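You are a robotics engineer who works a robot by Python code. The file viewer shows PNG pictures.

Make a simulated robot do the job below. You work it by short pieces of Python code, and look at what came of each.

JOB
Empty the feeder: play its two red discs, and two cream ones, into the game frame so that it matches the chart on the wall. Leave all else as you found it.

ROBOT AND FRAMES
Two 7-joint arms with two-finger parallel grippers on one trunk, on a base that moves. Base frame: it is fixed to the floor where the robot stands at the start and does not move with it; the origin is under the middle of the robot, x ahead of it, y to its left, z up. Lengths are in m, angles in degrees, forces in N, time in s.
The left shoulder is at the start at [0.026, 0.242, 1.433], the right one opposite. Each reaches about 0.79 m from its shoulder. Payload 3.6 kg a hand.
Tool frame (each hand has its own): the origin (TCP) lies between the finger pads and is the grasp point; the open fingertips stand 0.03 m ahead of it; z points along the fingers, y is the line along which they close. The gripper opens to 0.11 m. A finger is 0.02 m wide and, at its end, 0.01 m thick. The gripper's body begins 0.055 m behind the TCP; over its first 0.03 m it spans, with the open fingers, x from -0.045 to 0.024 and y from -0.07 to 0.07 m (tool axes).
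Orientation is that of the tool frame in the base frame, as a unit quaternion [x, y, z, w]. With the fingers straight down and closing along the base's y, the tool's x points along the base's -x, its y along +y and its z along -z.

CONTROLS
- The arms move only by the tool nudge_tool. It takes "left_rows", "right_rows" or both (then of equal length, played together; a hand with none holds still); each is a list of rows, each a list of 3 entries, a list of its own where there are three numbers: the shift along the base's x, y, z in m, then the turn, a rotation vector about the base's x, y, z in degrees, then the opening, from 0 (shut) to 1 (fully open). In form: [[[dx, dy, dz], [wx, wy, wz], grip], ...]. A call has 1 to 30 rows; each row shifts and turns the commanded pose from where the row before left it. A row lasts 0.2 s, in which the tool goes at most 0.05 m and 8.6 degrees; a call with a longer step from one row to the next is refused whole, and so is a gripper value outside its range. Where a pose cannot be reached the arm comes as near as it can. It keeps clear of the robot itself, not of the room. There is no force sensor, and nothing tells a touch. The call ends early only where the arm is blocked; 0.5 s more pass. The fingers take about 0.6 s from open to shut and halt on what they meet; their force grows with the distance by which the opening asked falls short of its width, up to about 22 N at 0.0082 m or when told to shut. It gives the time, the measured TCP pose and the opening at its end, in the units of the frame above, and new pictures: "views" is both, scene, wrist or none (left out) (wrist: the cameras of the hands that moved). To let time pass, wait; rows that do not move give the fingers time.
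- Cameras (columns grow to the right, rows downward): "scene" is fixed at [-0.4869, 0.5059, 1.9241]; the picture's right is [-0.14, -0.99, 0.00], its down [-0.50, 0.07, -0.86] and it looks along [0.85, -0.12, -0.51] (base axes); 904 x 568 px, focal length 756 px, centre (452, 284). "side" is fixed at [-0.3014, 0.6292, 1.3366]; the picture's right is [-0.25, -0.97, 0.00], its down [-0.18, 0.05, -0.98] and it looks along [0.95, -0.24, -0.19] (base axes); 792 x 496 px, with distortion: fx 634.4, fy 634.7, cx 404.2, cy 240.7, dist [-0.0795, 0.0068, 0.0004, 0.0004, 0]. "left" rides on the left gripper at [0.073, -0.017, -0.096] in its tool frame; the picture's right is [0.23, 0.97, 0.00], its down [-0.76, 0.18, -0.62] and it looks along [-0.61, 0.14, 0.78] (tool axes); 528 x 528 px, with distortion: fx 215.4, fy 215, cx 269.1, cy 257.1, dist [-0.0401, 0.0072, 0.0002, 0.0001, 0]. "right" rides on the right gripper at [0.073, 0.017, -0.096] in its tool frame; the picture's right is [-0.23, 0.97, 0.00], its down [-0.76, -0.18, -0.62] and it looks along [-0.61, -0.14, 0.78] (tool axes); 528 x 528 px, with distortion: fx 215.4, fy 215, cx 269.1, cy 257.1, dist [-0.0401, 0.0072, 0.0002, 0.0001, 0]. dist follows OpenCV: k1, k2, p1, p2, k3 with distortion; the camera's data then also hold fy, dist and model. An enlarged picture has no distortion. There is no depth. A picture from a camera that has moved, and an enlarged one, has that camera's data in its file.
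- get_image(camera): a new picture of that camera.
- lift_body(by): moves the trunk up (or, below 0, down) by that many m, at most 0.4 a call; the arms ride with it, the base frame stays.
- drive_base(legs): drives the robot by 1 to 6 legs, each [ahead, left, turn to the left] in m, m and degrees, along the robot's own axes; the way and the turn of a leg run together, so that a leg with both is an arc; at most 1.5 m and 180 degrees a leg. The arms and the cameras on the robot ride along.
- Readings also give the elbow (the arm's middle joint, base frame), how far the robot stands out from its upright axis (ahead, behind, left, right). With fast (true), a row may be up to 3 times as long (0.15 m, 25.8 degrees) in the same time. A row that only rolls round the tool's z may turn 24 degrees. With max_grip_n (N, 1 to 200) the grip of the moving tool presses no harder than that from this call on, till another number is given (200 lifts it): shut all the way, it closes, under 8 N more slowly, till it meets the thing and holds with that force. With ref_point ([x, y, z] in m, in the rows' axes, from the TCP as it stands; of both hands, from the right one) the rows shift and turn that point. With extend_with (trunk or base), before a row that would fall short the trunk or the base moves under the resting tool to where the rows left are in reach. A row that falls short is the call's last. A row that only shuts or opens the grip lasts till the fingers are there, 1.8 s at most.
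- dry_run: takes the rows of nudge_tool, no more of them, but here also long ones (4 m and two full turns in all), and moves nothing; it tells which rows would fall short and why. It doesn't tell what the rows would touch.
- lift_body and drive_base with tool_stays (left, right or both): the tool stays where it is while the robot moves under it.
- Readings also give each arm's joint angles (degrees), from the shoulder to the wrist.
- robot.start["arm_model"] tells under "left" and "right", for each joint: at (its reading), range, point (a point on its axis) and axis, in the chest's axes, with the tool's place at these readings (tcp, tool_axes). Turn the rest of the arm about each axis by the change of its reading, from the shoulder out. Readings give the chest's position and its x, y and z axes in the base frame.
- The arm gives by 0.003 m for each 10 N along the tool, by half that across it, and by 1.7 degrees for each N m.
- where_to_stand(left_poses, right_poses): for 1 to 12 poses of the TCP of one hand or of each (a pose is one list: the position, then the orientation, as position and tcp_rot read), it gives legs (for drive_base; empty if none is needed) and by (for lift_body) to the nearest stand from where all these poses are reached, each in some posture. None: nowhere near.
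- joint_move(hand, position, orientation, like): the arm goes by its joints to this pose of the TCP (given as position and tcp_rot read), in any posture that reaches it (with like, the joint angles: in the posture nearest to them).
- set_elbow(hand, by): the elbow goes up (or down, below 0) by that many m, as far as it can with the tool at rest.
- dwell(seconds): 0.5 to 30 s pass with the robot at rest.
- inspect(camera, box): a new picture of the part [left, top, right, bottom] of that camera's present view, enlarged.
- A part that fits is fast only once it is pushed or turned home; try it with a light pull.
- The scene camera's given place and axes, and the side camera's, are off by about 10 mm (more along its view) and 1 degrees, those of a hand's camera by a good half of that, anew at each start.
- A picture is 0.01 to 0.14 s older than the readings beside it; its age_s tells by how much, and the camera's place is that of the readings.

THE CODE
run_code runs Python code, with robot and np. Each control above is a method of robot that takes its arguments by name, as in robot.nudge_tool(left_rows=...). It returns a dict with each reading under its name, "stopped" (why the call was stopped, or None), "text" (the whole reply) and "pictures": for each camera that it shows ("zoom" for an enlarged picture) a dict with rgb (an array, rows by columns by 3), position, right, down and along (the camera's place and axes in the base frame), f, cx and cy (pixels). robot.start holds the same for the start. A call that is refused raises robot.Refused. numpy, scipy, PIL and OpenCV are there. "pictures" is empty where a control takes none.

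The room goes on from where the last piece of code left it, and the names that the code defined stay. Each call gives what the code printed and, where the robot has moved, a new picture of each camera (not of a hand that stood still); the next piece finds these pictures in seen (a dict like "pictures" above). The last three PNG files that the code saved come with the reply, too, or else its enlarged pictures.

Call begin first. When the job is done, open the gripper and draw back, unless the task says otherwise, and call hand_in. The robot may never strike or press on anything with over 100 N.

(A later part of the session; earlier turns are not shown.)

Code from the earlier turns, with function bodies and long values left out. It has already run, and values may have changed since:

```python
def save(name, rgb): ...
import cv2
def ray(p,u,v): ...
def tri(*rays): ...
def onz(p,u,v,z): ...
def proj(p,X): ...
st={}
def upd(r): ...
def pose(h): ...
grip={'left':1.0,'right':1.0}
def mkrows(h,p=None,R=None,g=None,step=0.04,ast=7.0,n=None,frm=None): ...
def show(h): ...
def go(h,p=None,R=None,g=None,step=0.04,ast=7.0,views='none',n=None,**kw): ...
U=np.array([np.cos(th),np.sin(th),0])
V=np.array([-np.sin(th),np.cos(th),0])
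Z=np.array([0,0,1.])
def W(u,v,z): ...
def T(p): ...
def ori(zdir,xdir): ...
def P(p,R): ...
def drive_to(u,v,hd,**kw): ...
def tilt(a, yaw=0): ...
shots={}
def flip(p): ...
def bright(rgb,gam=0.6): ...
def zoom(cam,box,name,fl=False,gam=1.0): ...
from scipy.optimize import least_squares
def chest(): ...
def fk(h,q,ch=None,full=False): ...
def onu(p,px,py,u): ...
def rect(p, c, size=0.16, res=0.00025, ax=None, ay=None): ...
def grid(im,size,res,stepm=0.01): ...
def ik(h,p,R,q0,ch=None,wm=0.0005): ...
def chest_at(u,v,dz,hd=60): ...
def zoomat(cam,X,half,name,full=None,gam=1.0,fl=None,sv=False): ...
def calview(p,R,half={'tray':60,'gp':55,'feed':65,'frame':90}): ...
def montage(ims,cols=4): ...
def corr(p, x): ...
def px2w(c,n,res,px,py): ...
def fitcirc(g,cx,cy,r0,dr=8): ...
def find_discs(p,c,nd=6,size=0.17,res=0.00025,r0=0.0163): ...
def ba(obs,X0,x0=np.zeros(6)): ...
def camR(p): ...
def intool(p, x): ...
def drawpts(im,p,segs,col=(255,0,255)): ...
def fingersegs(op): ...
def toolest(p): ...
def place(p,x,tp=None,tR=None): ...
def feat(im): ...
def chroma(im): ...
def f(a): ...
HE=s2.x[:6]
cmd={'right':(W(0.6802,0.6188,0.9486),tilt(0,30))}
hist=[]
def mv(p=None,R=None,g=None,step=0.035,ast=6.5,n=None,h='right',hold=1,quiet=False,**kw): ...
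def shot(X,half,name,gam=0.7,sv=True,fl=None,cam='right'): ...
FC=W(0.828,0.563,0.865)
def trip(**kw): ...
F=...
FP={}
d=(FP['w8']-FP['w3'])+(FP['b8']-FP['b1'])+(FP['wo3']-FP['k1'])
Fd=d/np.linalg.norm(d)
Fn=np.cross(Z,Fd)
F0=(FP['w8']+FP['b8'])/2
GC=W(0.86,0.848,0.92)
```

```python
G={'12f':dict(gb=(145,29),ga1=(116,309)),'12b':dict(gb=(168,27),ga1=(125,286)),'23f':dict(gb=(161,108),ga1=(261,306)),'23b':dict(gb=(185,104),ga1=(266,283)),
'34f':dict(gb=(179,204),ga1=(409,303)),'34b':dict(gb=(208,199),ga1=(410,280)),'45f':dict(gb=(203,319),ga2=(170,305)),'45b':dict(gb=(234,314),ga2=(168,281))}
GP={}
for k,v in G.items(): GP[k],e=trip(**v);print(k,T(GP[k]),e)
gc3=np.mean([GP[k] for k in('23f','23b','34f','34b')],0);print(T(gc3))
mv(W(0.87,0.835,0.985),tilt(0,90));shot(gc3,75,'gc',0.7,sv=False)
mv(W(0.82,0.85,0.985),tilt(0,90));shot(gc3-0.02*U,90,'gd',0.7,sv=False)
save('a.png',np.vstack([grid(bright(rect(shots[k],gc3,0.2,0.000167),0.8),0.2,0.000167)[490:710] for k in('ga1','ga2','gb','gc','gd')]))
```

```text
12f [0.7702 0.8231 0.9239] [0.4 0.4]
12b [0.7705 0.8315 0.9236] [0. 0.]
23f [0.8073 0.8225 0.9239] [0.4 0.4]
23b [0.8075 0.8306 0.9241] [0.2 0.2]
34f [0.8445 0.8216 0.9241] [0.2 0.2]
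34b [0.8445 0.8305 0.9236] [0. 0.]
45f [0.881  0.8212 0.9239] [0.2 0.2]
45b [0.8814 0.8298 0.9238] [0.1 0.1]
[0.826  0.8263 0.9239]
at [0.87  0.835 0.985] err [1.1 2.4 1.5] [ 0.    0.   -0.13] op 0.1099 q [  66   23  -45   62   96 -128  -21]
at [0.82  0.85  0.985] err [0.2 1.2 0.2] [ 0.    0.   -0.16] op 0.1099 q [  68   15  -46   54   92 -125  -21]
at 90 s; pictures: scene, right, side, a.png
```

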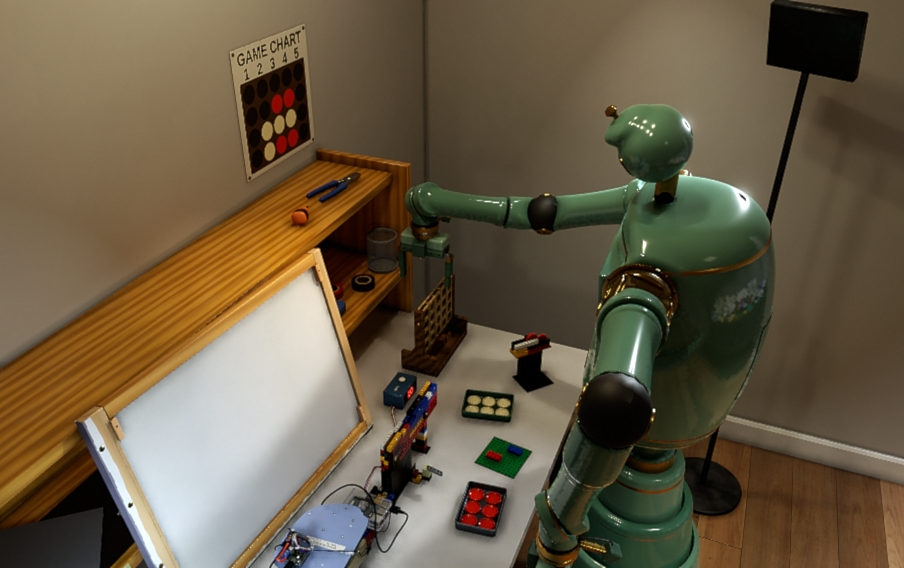

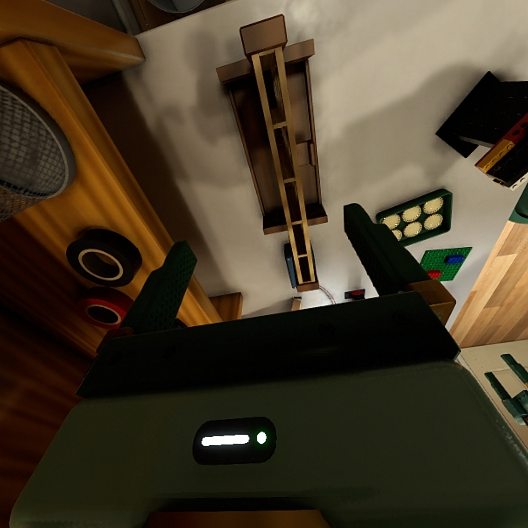

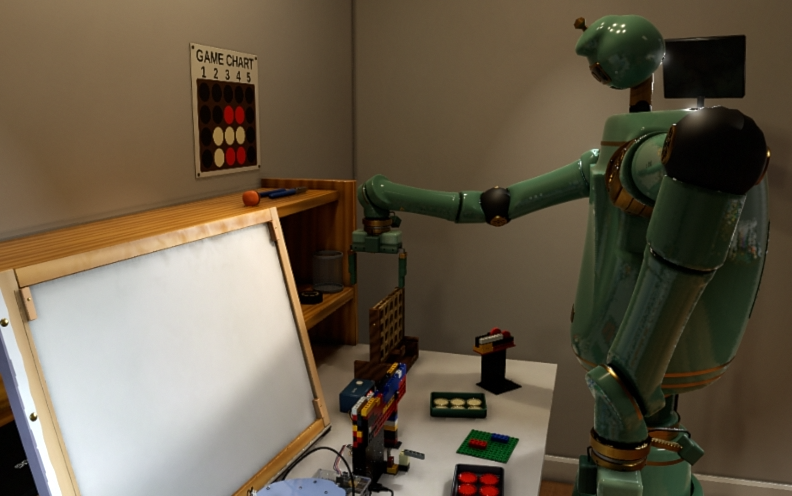

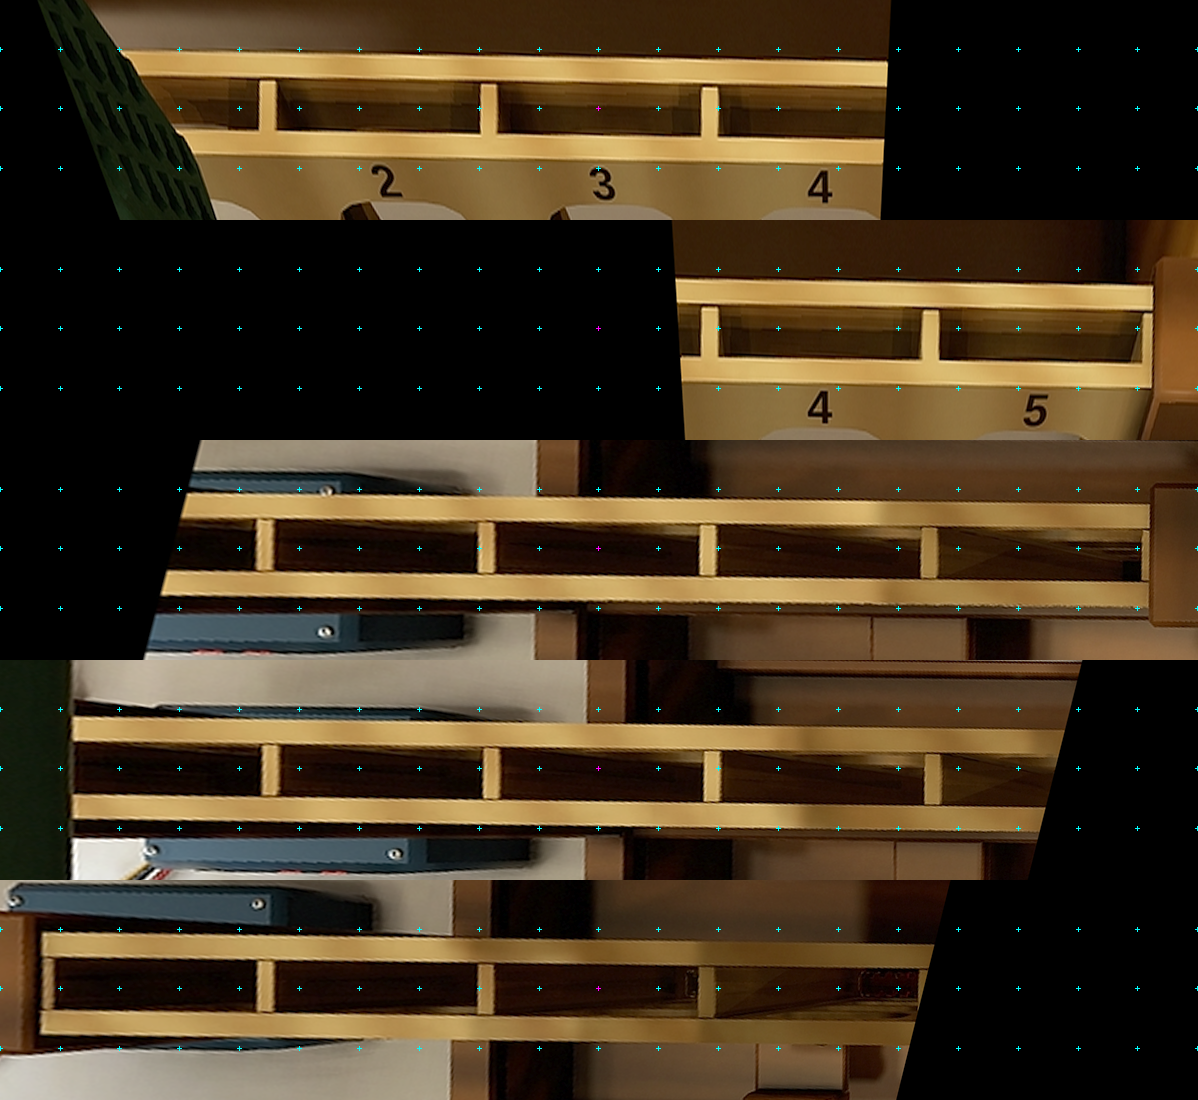

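```python
gd_=(GP['45f']+GP['45b']-GP['12f']-GP['12b']);gd_[2]=0;Gd=gd_/np.linalg.norm(gd_);Gn=np.cross(Z,Gd);print(T(Gd))
def col(i): return gc3+(i-3)*0.037*Gd
Rf=ori(-Z,Fd)
D1=F0-0.0083*Fd;D1[2]=0.8655
mv(W(0.82,0.75,1.0),tilt(0,70),0.22)
mv(D1+Z*0.10,Rf)
mv(D1+Z*0.055,Rf,step=0.02)
def overlay(p,name,segs,gam=0.6):
    im=bright(p['rgb'],gam).copy();drawpts(im,p,segs);save(name,im);return im
def circ(c,a,b,r=0.016,n=24): 
    pts=[c+r*(np.cos(t)*a+np.sin(t)*b) for t in np.linspace(0,2*np.pi,n+1)];return list(zip(pts[:-1],pts[1:]))
p=shot(D1+Z*0.015,44,'h1',sv=True);overlay(p,'a.png',circ(D1+0.00375*Fn,Fd,Z)+circ(D1-0.00375*Fn,Fd,Z))
zoomat('side',W(0.82,0.575,0.87),41,'s1',gam=0.7,sv=True)
```

```text
[ 0.9999 -0.0158  0.    ]
at [0.82 0.75 1.  ] err [-1.6  1.7  3.4] [ 0.04 -0.46 -0.31] op 0.0237 q [  62   32  -53   92  112 -137   29]
at [0.8029 0.5622 0.9655] err [0.1 2.4 0.3] [-0.34  0.03 -0.03] op 0.0237 q [  50   47  -64  133  108 -129   73]
at [0.8029 0.5622 0.9205] err [-1.6  0.8  0.2] [-0.34  0.03 -0.03] op 0.0237 q [  42   46  -63  129   97 -124   66]
at 94 s; pictures: scene, right, side, h1.png, a.png, s1.png
```

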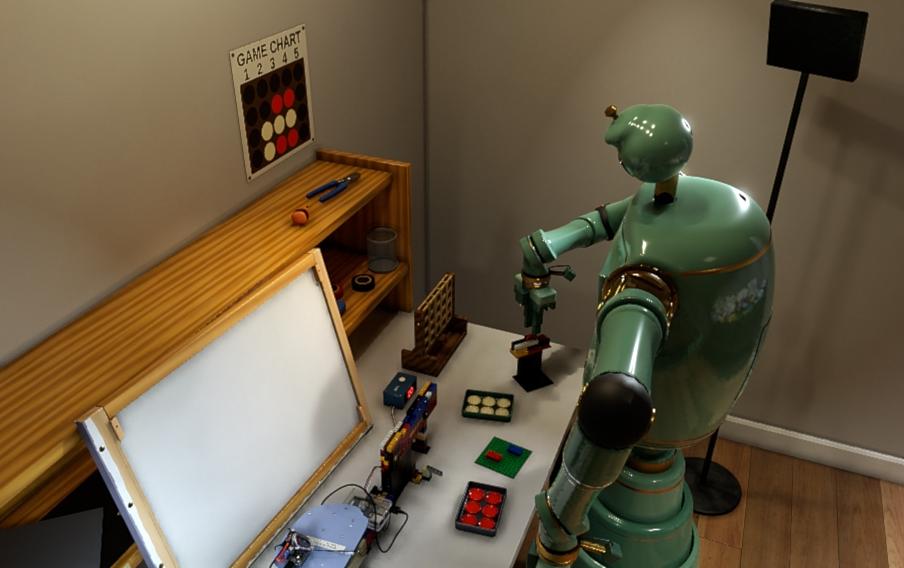

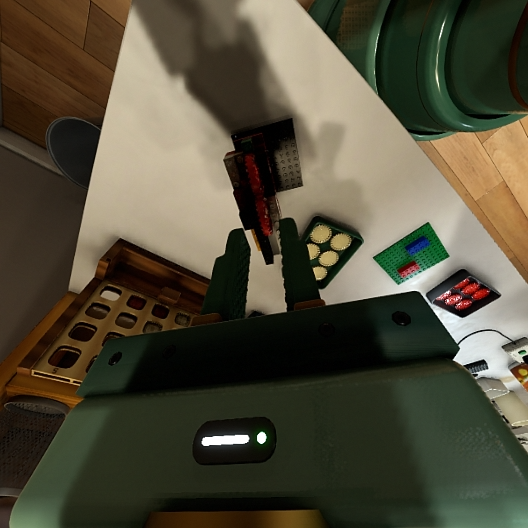

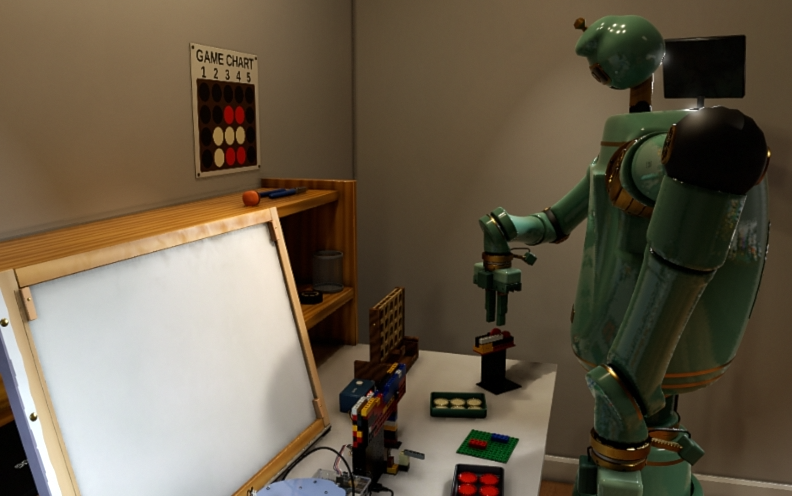

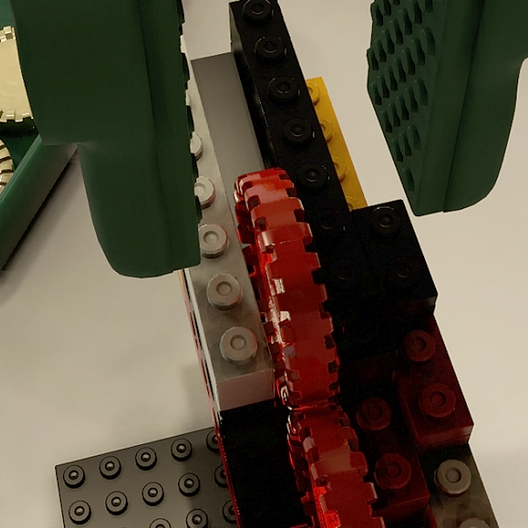

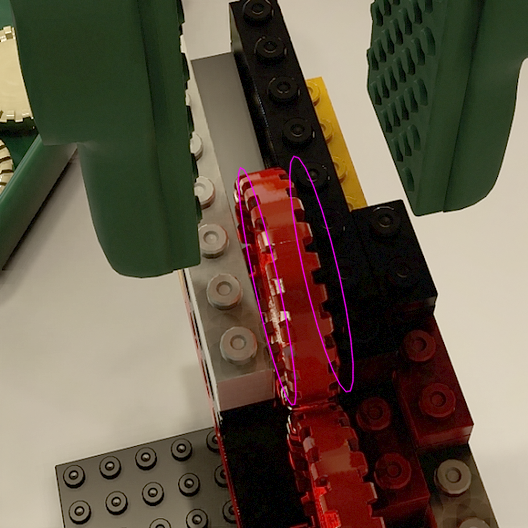

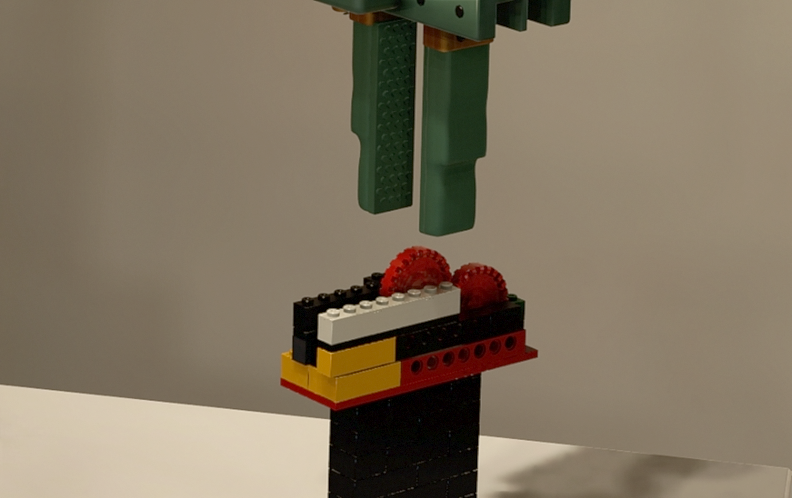

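```python
def locate(p,pairs,zs=0.0006):
    def f(d):
        q=dict(p);q['position']=p['position']+d
        return np.r_[np.concatenate([(proj(q,X)[0]-uv)/p['f']*np.linalg.norm(X-q['position'])/0.0003 for X,uv in pairs]),d/zs]
    s=least_squares(f,np.zeros(3),x_scale=0.001);return s.x,np.round(s.fun[:-3]*0.3,2)
p=shots['h1']
d,res=locate(p,[(FP['w8'],(239,342)),(FP['k1'],(385,220)),(FP['r1'],(420,343)),(FP['r2'],(438,399)),(FP['ri1'],(374,411)),(FP['ri2'],(394,470)),(FP['wo1'],(455,476))])
true=p['tp']+d;e=true-cmd['right'][0];print(T(d)*1000,res,'true-cmd',e@Fd*1000,e@Fn*1000,e[2]*1000)
q=dict(p);q['position']=p['position']+d
overlay(q,'a.png',circ(D1+0.0035*Fn,Fd,Z)+circ(D1-0.0035*Fn,Fd,Z))
ecorr=e.copy();ecorr[2]=0
mv(D1-ecorr+Z*0.0345,Rf,step=0.007)
p=shot(D1+Z*0.008,44,'h2',sv=True)
zoomat('side',W(0.82,0.575,0.87),41,'s1',gam=0.7,sv=True)
```

```text
[ 0.6428  0.879  -0.0025] [-0.08  0.36  0.27 -0.03 -0.06  0.15  0.08  0.07  0.37 -0.2   0.04 -0.42
 -0.37  0.02] true-cmd -1.4045496431871671 0.7739428318771803 0.04914826496082991
at [0.8034 0.5607 0.9   ] err [0.6 1.3 2.4] [-0.34  0.03  0.13] op 0.0237 q [  39   46  -63  127   92 -121   62]
at 95 s; pictures: scene, right, side, a.png, h2.png, s1.png
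```

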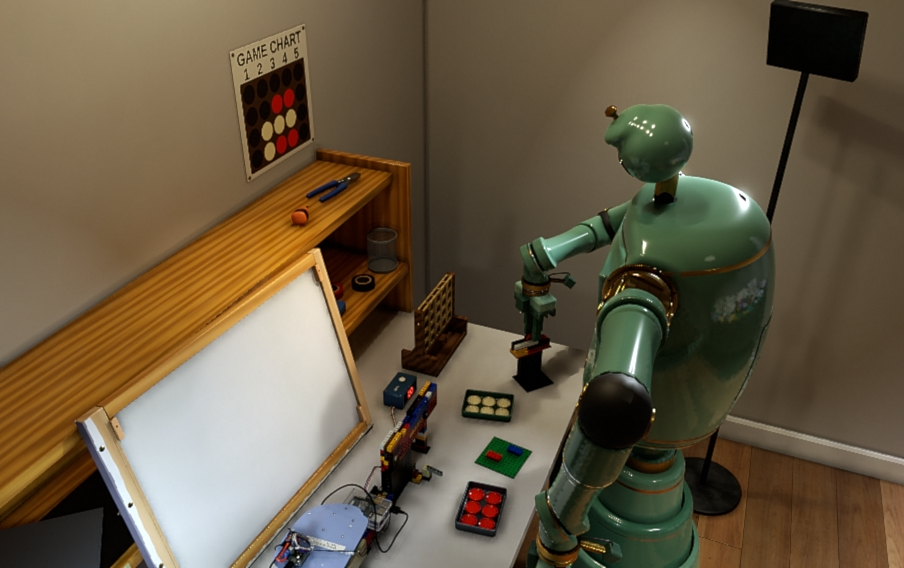

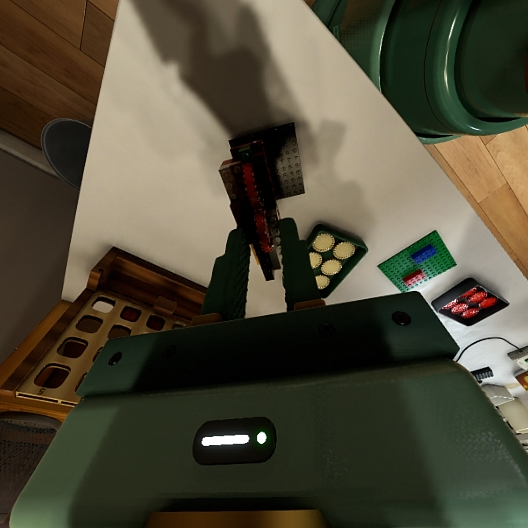

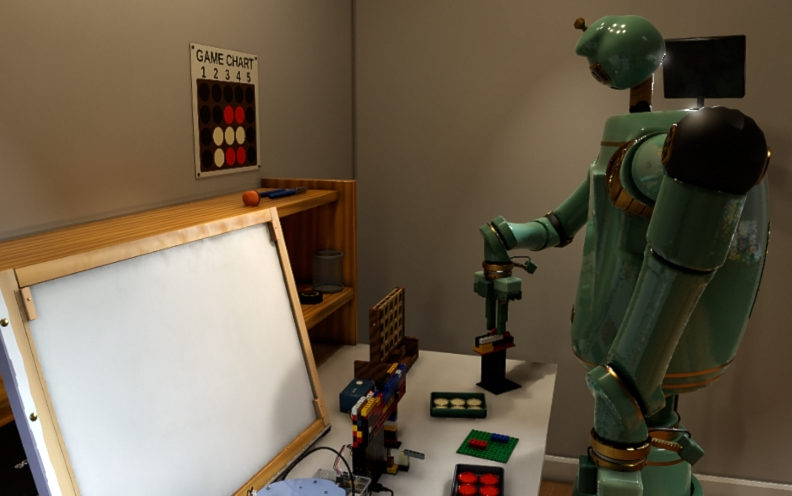

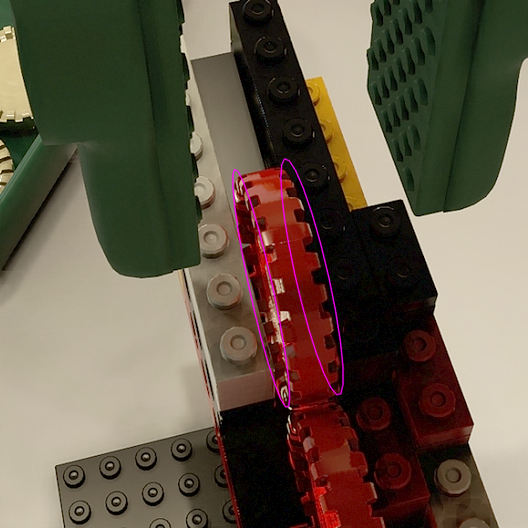

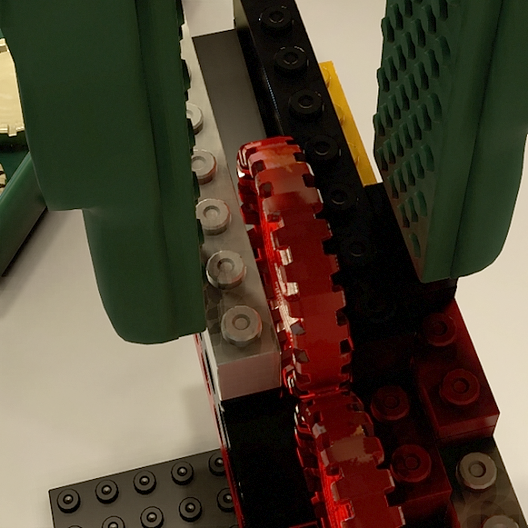

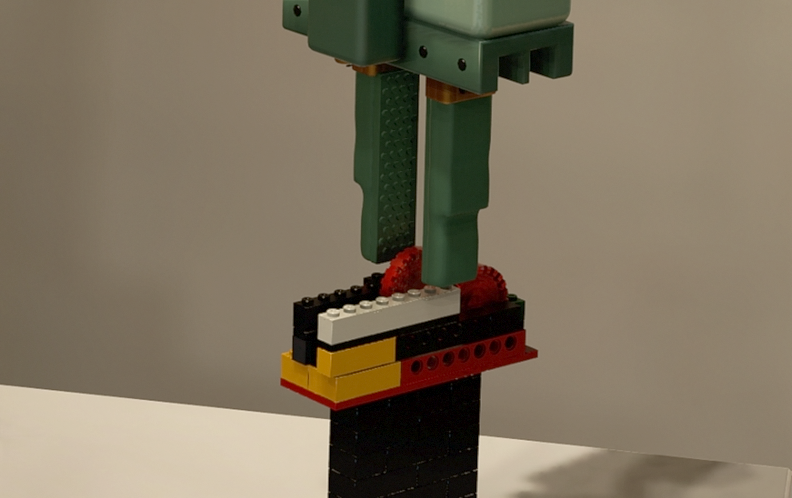

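```python
p=shots['h2']
d,res=locate(p,[(FP['w8'],(240,323)),(FP['r1'],(438,328)),(FP['r2'],(460,387)),(FP['ri1'],(388,402)),(FP['ri2'],(411,464)),(FP['wo1'],(478,469))],zs=0.001)
true=p['tp']+d;e=true-D1;print(T(d)*1000,res,'tcp-disc',e@Fd*1000,e@Fn*1000,e[2]*1000)
pos=cmd['right'][0]-(e@Fn)*Fn
mv(pos,g=0.12,max_grip_n=10)
mv(g=0.0,hold=2,max_grip_n=10)
shot(D1+Z*0.008,44,'h3',sv=True)
```

```text
[-0.2937  0.6203 -0.625 ] [ 0.04  0.37  0.05  0.13 -0.07  0.04  0.44 -0.35  0.01 -0.52 -0.45  0.32] tcp-disc 0.21086667518136892 0.27726938603602247 35.70522439313828
at [0.8033 0.5605 0.9   ] err [0.7 1.5 2.3] [-0.34  0.03  0.13] op 0.0132 q [  39   46  -63  127   92 -121   62]
at [0.8033 0.5605 0.9   ] err [0.6 1.1 2.9] [-0.47 -0.07  0.13] op 0.0059 q [  39   46  -63  127   93 -121   62]
at 98 s; pictures: scene, right, side, h3.png
```

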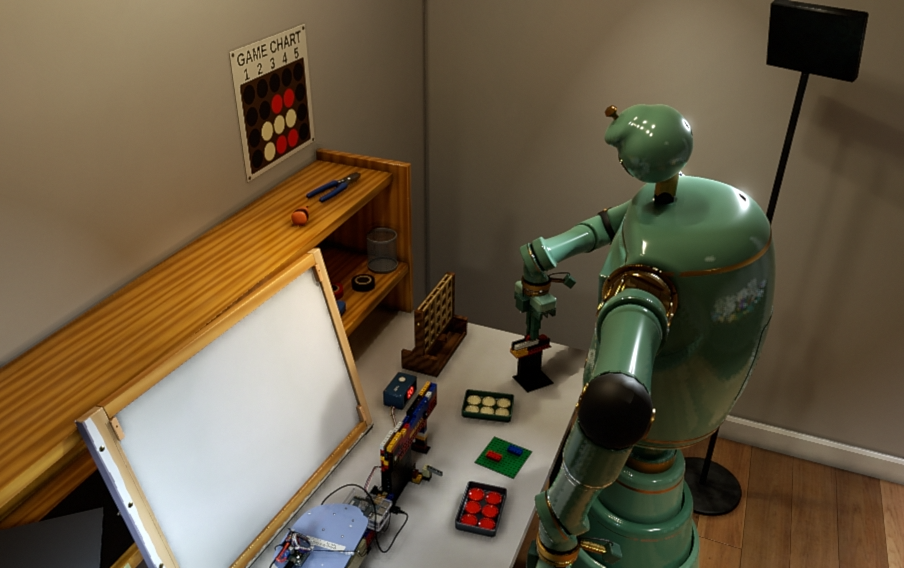

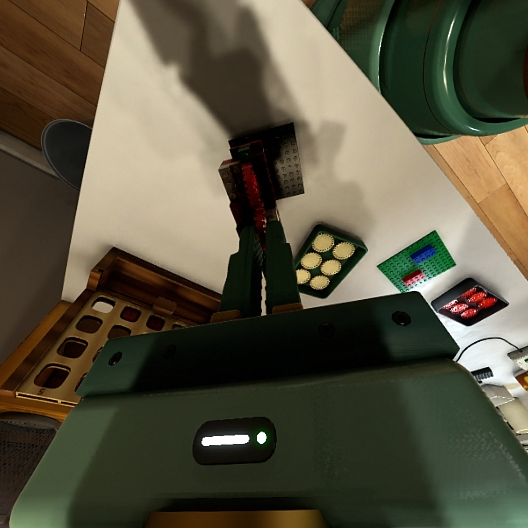

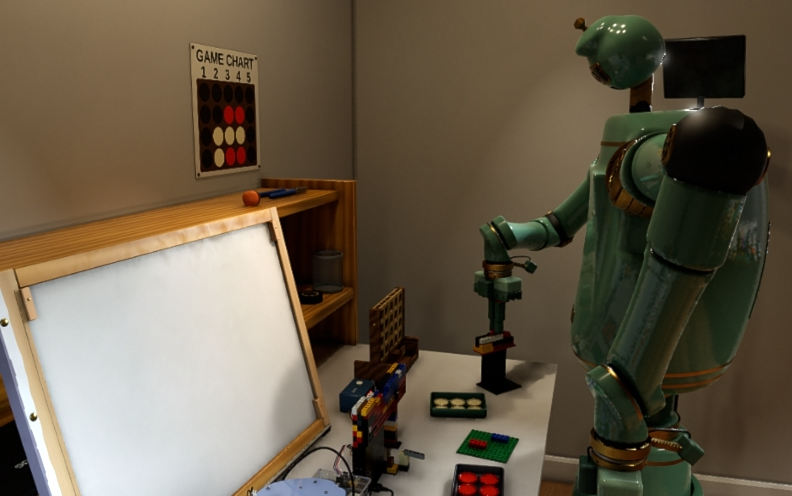

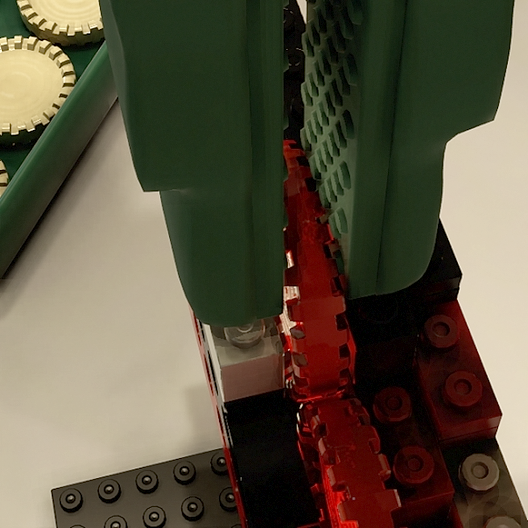

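```python
p0=cmd['right'][0]
mv(p0+Z*0.024,step=0.004)
mv(p0+Z*0.06,step=0.012)
p=shot(cmd['right'][0]-Z*0.033,44,'h4',sv=True)
zoomat('side',W(0.82,0.575,0.895),50,'s1',gam=0.7,sv=True)
```

```text
at [0.8033 0.5605 0.924 ] err [-1.4  0.2  1.9] [-0.46  0.04 -0.28] op 0.0059 q [  42   46  -63  130   98 -125   67]
at [0.8033 0.5605 0.96  ] err [0.3 0.3 1.3] [-0.34  0.03 -0.03] op 0.0059 q [  49   48  -64  133  107 -128   73]
at 101 s; pictures: scene, right, side, h4.png, s1.png
```

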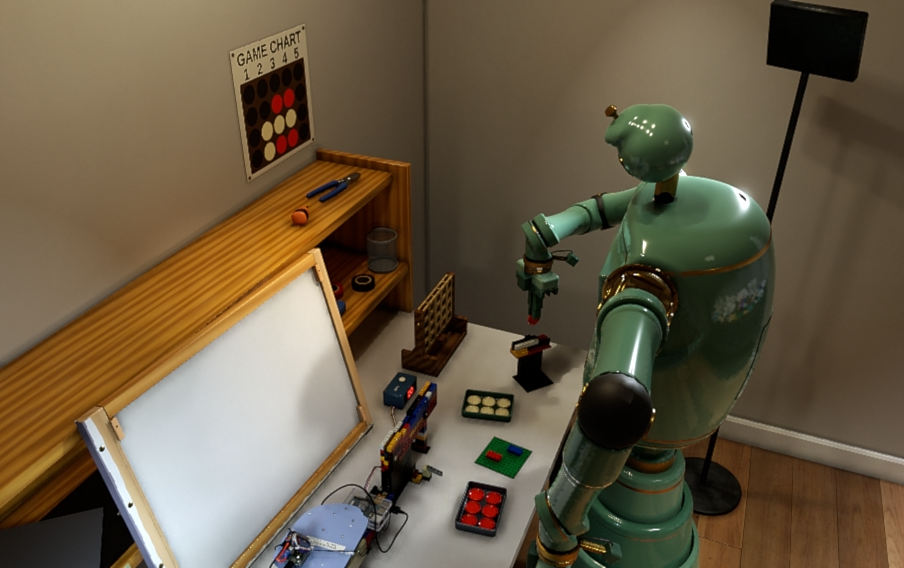

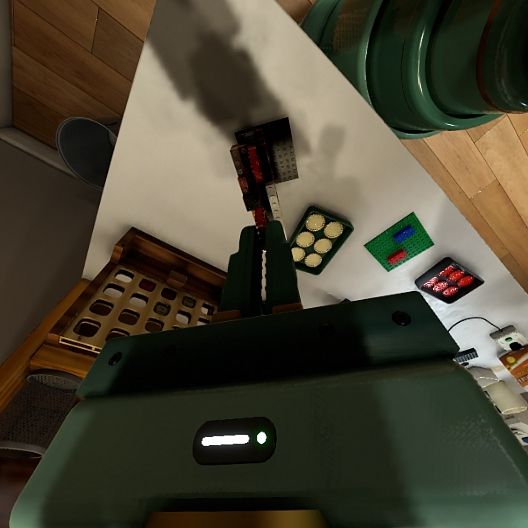

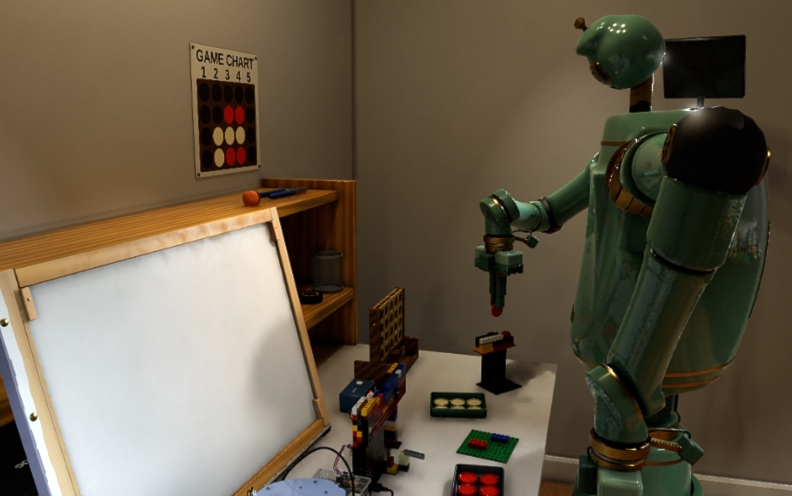

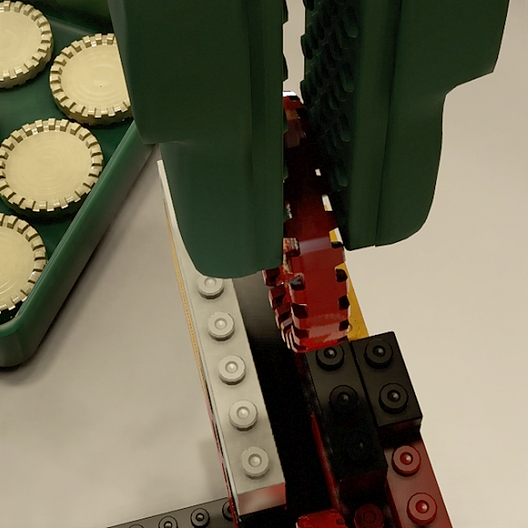

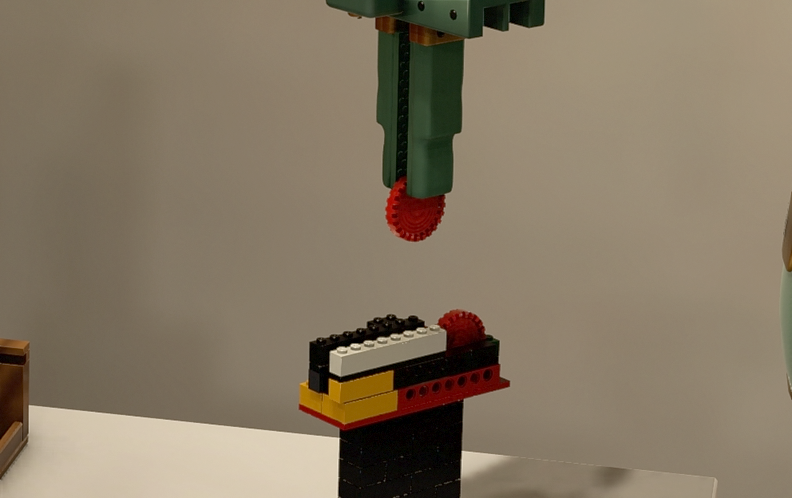

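```python
Rg=ori(-Z,Gd)
mv(W(0.81,0.62,1.02),tilt(0,60))
mv(col(3)+Z*0.09-0.0015*V,Rg)
mv(col(3)+Z*0.059-0.0015*V,Rg,step=0.01)
p=shot(col(3)+Z*0.005,44,'i1',sv=True)
def slotsegs(dz=0):
    out=[]
    for i in range(1,6):
        c=col(i)+Z*dz;k=[c+a*0.017*Gd+b*0.0043*Gn for a,b in[(1,1),(1,-1),(-1,-1),(-1,1),(1,1)]];out+=list(zip(k[:-1],k[1:]))
    return out
def heldsegs(p,c=(0,0,0.0357)):
    M=p['tR'].as_matrix();cc=p['tp']+M@np.array(c);return circ(cc+0.0035*M[:,1],M[:,0],M[:,2])+circ(cc-0.0035*M[:,1],M[:,0],M[:,2])
overlay(p,'a.png',slotsegs()+heldsegs(p),0.7)
zoomat('side',col(3)+Z*0.01,41,'s1',gam=0.7,sv=True)
```

```text
at [0.81 0.62 1.02] err [ 1.4 -0.   0.3] [-0.11  0.11 -0.26] op 0.0059 q [  62   46  -61  125  122 -134   61]
at [0.826  0.8248 1.0139] err [-1.9  3.1  4.1] [ 0.09 -0.33 -0.31] op 0.0059 q [  67   19  -44   67  102 -138   -6]
at [0.826  0.8248 0.9829] err [0.5 1.7 1.3] [ 0.09 -0.33 -0.31] op 0.0059 q [  63   19  -43   66   95 -132  -12]
at 105 s; pictures: scene, right, side, i1.png, a.png, s1.png
```

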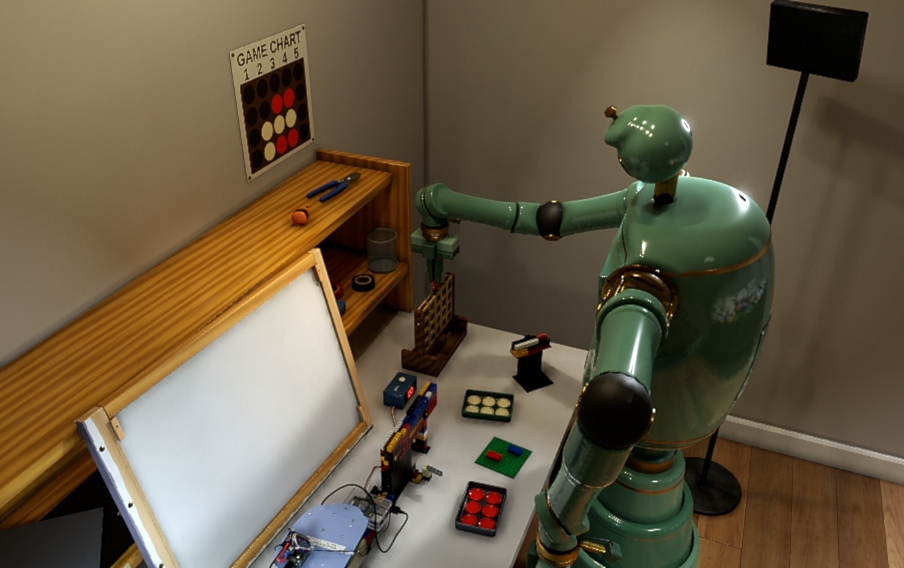

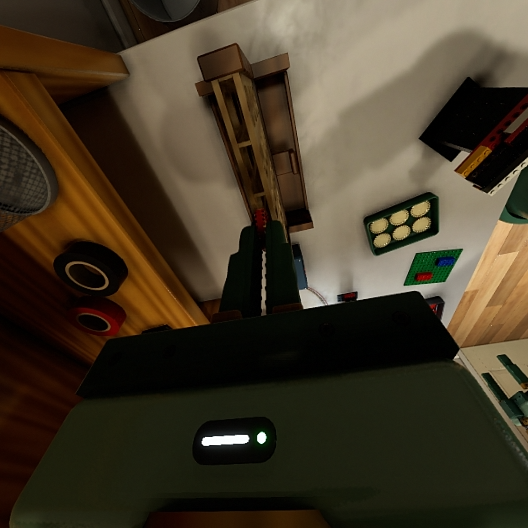

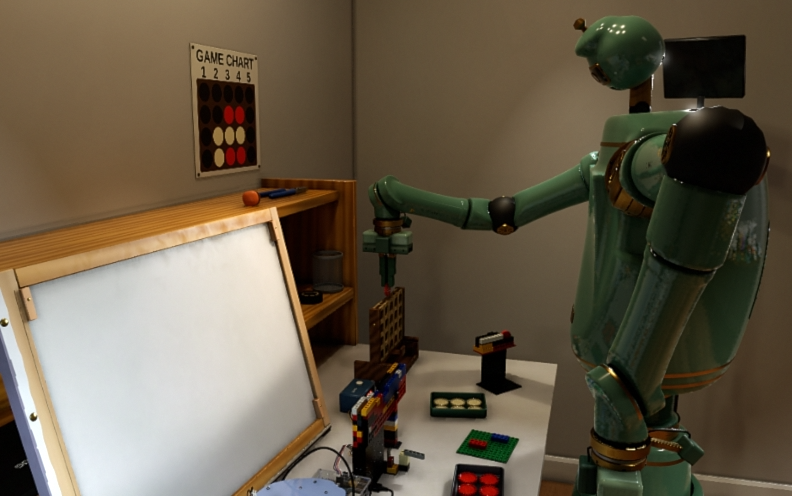

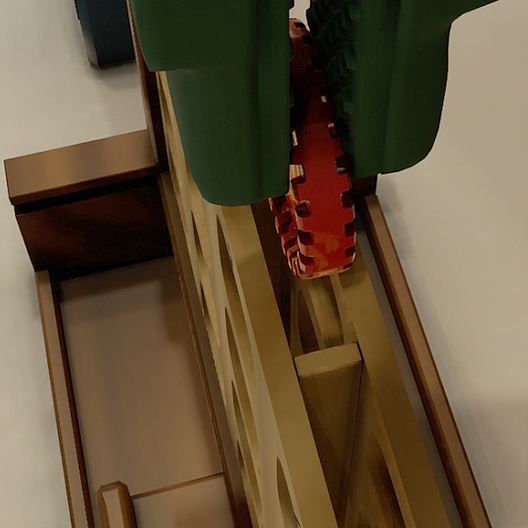

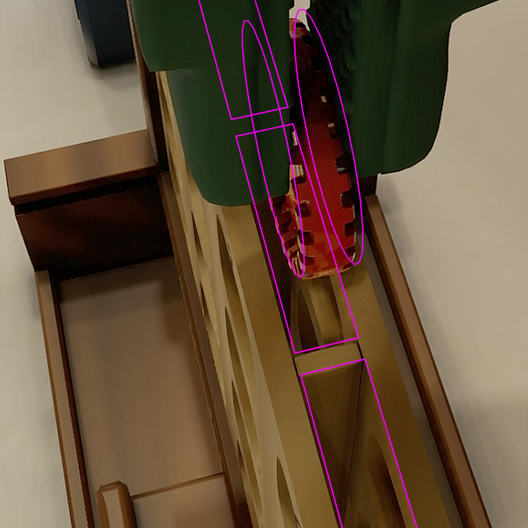

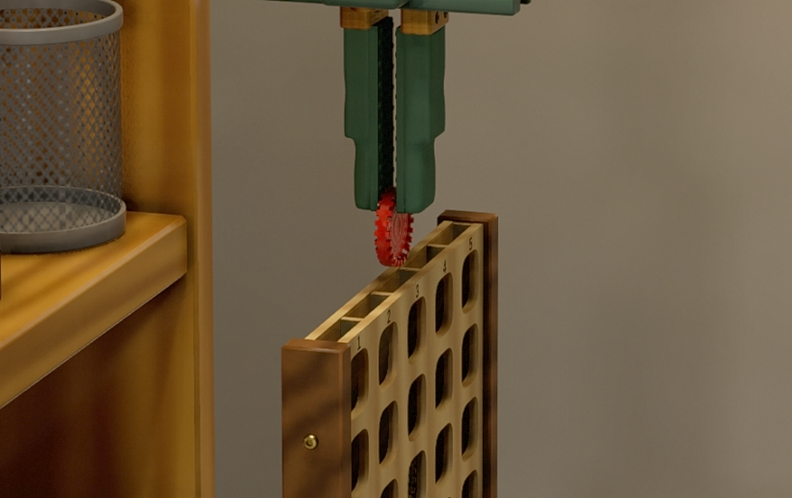

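```python
def div(i,side): return (col(i)+col(i+1))/2+side*0.0043*Gn   # divider between i and i+1; side -1 front, +1 back
p=shots['i1']
d,res=locate(p,[(div(3,-1),(297,367)),(div(3,1),(360,352))],zs=0.0006)
e=p['tp']+d-col(3);print(T(d)*1000,res,'tcp-slot',e@Gd*1000,e@Gn*1000,e[2]*1000, 'cmd-slot',T(cmd['right'][0]-col(3))*1000)
print(T(p['tR'].as_matrix()[:,0]),T(p['tR'].as_matrix()[:,1]),T(p['tR'].as_matrix()[:,2]))
ims=[]
for c in [(0.0005,0.0005,0.0362),(0.001,0.0005,0.0357)]:
    q=dict(p);q['position']=p['position']+d;q['tp']=p['tp']+d
    im=bright(p['rgb'],0.7).copy();drawpts(im,q,slotsegs()+heldsegs(q,c));ims.append(cv2.resize(im[120:400,200:420],None,fx=2.5,fy=2.5,interpolation=cv2.INTER_CUBIC))
    e=q['tp']+q['tR'].apply(c)-col(3);print('disc-slot',e@Gd*1000,e@Gn*1000,e[2]*1000)
save('a.png',np.hstack(ims))
```

```text
[-0.3498  0.1998  0.182 ] [-0.06 -0.    0.09 -0.1 ] tcp-slot -0.03427156160723642 0.6122213875560041 59.92414891799758 cmd-slot [-0.  -1.5 59. ]
[ 0.9998 -0.0209  0.0047] [-0.0209 -0.9998 -0.0008] [ 0.0047  0.0007 -1.    ]
disc-slot 0.6319252098964157 0.139203321173726 23.72646341504703
disc-slot 1.1295826151054134 0.13625753623800269 24.228786447956896
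at 105 s; pictures: a.png
```

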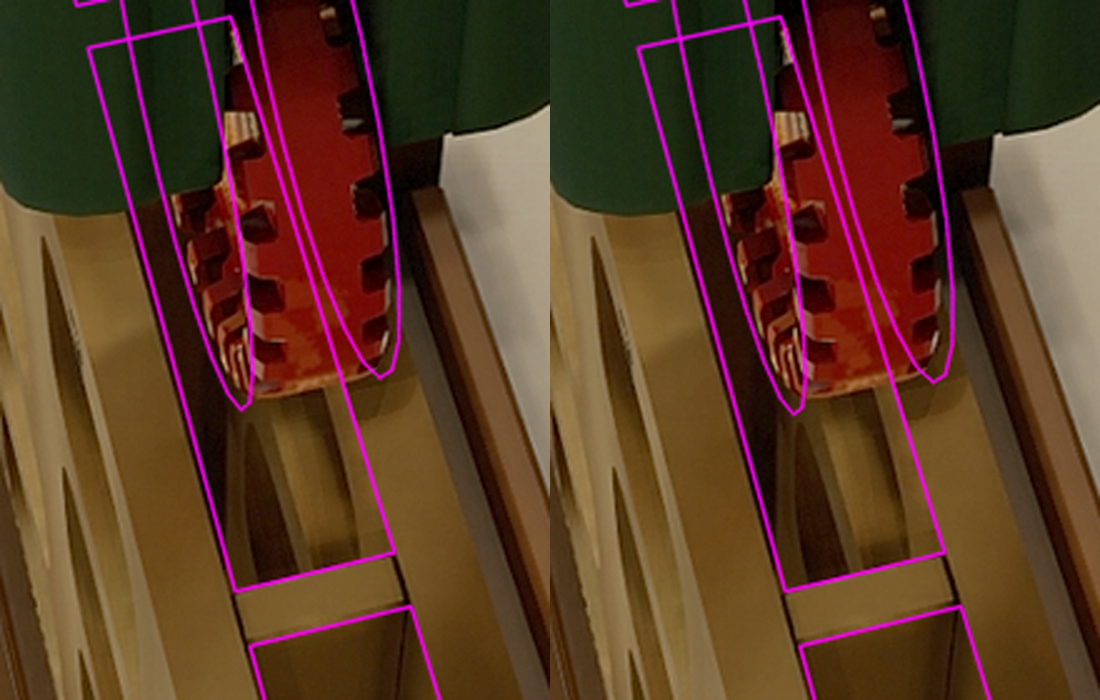

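```python
p0=cmd['right'][0]-0.0005*Gd-0.0001*Gn
mv(p0-Z*0.006,step=0.003)
def ins_check(name,i,c=(0.0005,0.0005,0.0362)):
    p=shot(col(i)+Z*0.005,44,name,sv=False);im=bright(p['rgb'],0.7).copy();im2=drawpts(im.copy(),p,slotsegs()+heldsegs(p,c));save(name+'.png',np.hstack([im,im2]));return p
ins_check('i2',3)
mv(p0-Z*0.012,step=0.002)
ins_check('i3',3)
zoomat('side',col(3)+Z*0.01,41,'s1',gam=0.7,sv=True)
```

```text
at [0.8255 0.8247 0.9769] err [-0.   0.8  0.1] [ 0.09 -0.33 -0.31] op 0.0059 q [  63   19  -43   65   94 -131  -13]
at [0.8255 0.8247 0.9709] err [ 0.6  1.5 -0.1] [ 0.09 -0.33 -0.31] op 0.0059 q [  62   18  -43   65   93 -130  -14]
at 107 s; pictures: scene, right, side, i2.png, i3.png, s1.png
```

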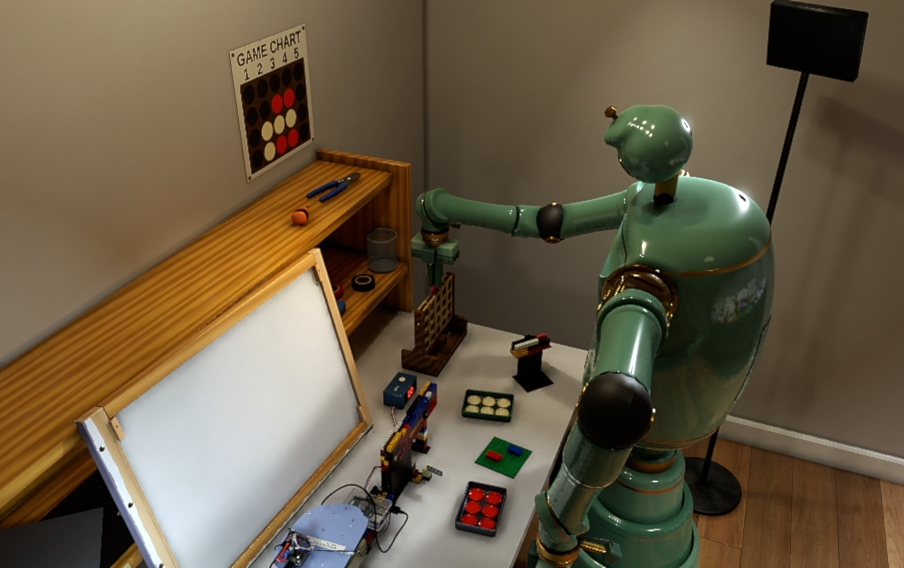

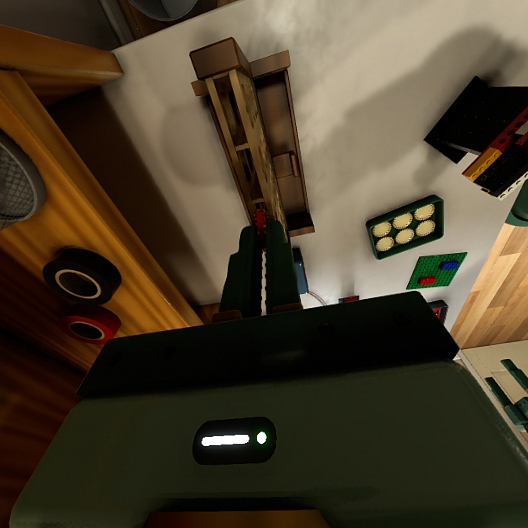

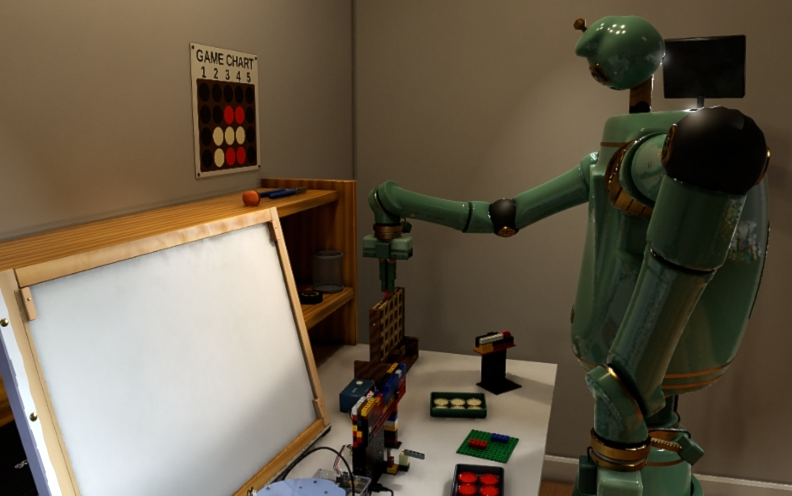

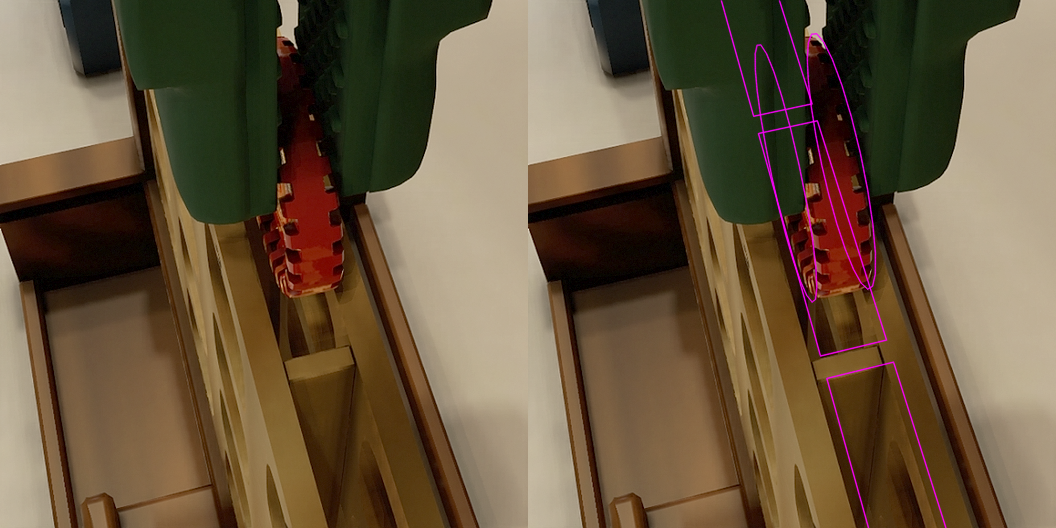

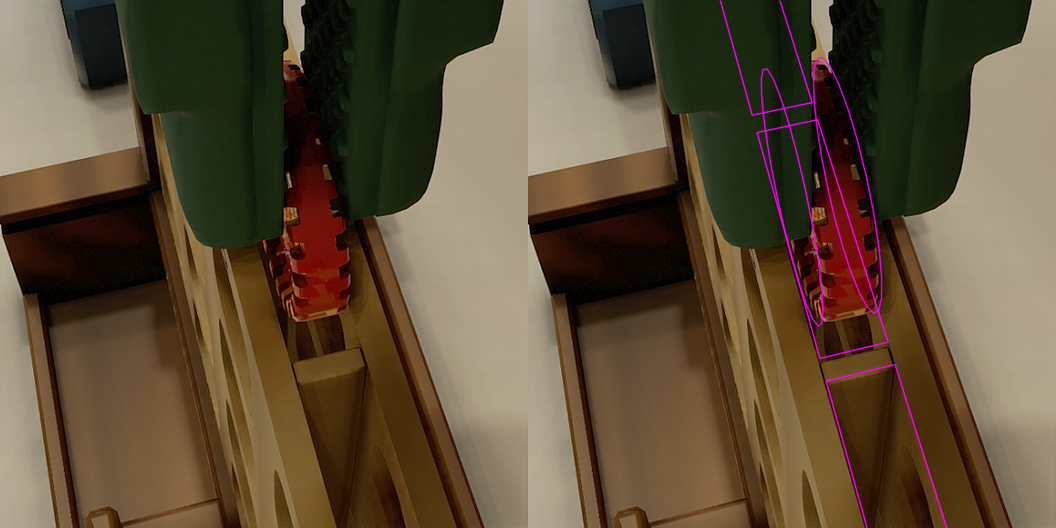

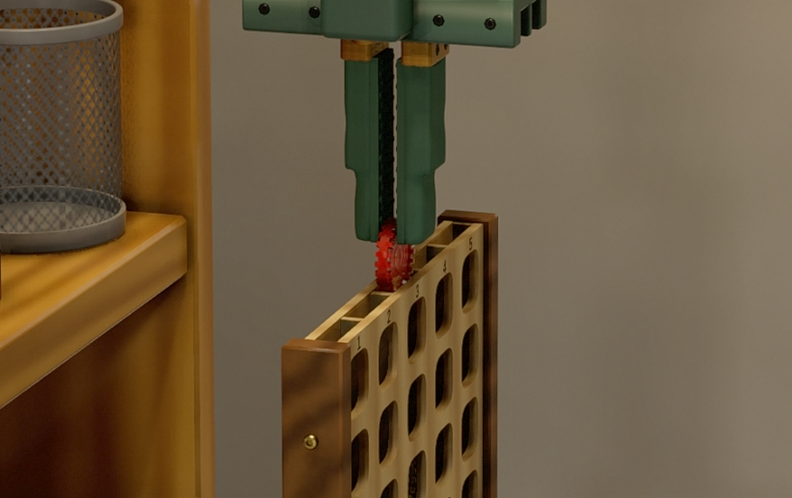

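```python
mv(p0-Z*0.024,step=0.003)
ins_check('i4',3)
mv(g=0.15,hold=3)
ins_check('i5',3)
mv(p0+Z*0.03,step=0.015)
zoomat('side',col(3)-Z*0.06,60,'s1',gam=0.6,sv=True)
```

```text
at [0.8255 0.8247 0.9589] err [-0.5  1.7  1.5] [ 0.09 -0.33 -0.31] op 0.0059 q [  62   18  -43   64   91 -128  -16]
at [0.8255 0.8247 0.9589] err [-0.4  1.8  1.9] [ 0.09 -0.33 -0.31] op 0.0168 q [  61   18  -43   64   91 -128  -16]
at [0.8255 0.8247 1.0129] err [-0.7  2.9 -0.8] [ 0.09 -0.33 -0.31] op 0.0168 q [  66   20  -44   67  102 -138   -6]
at 112 s; pictures: scene, right, side, i4.png, i5.png, s1.png
```

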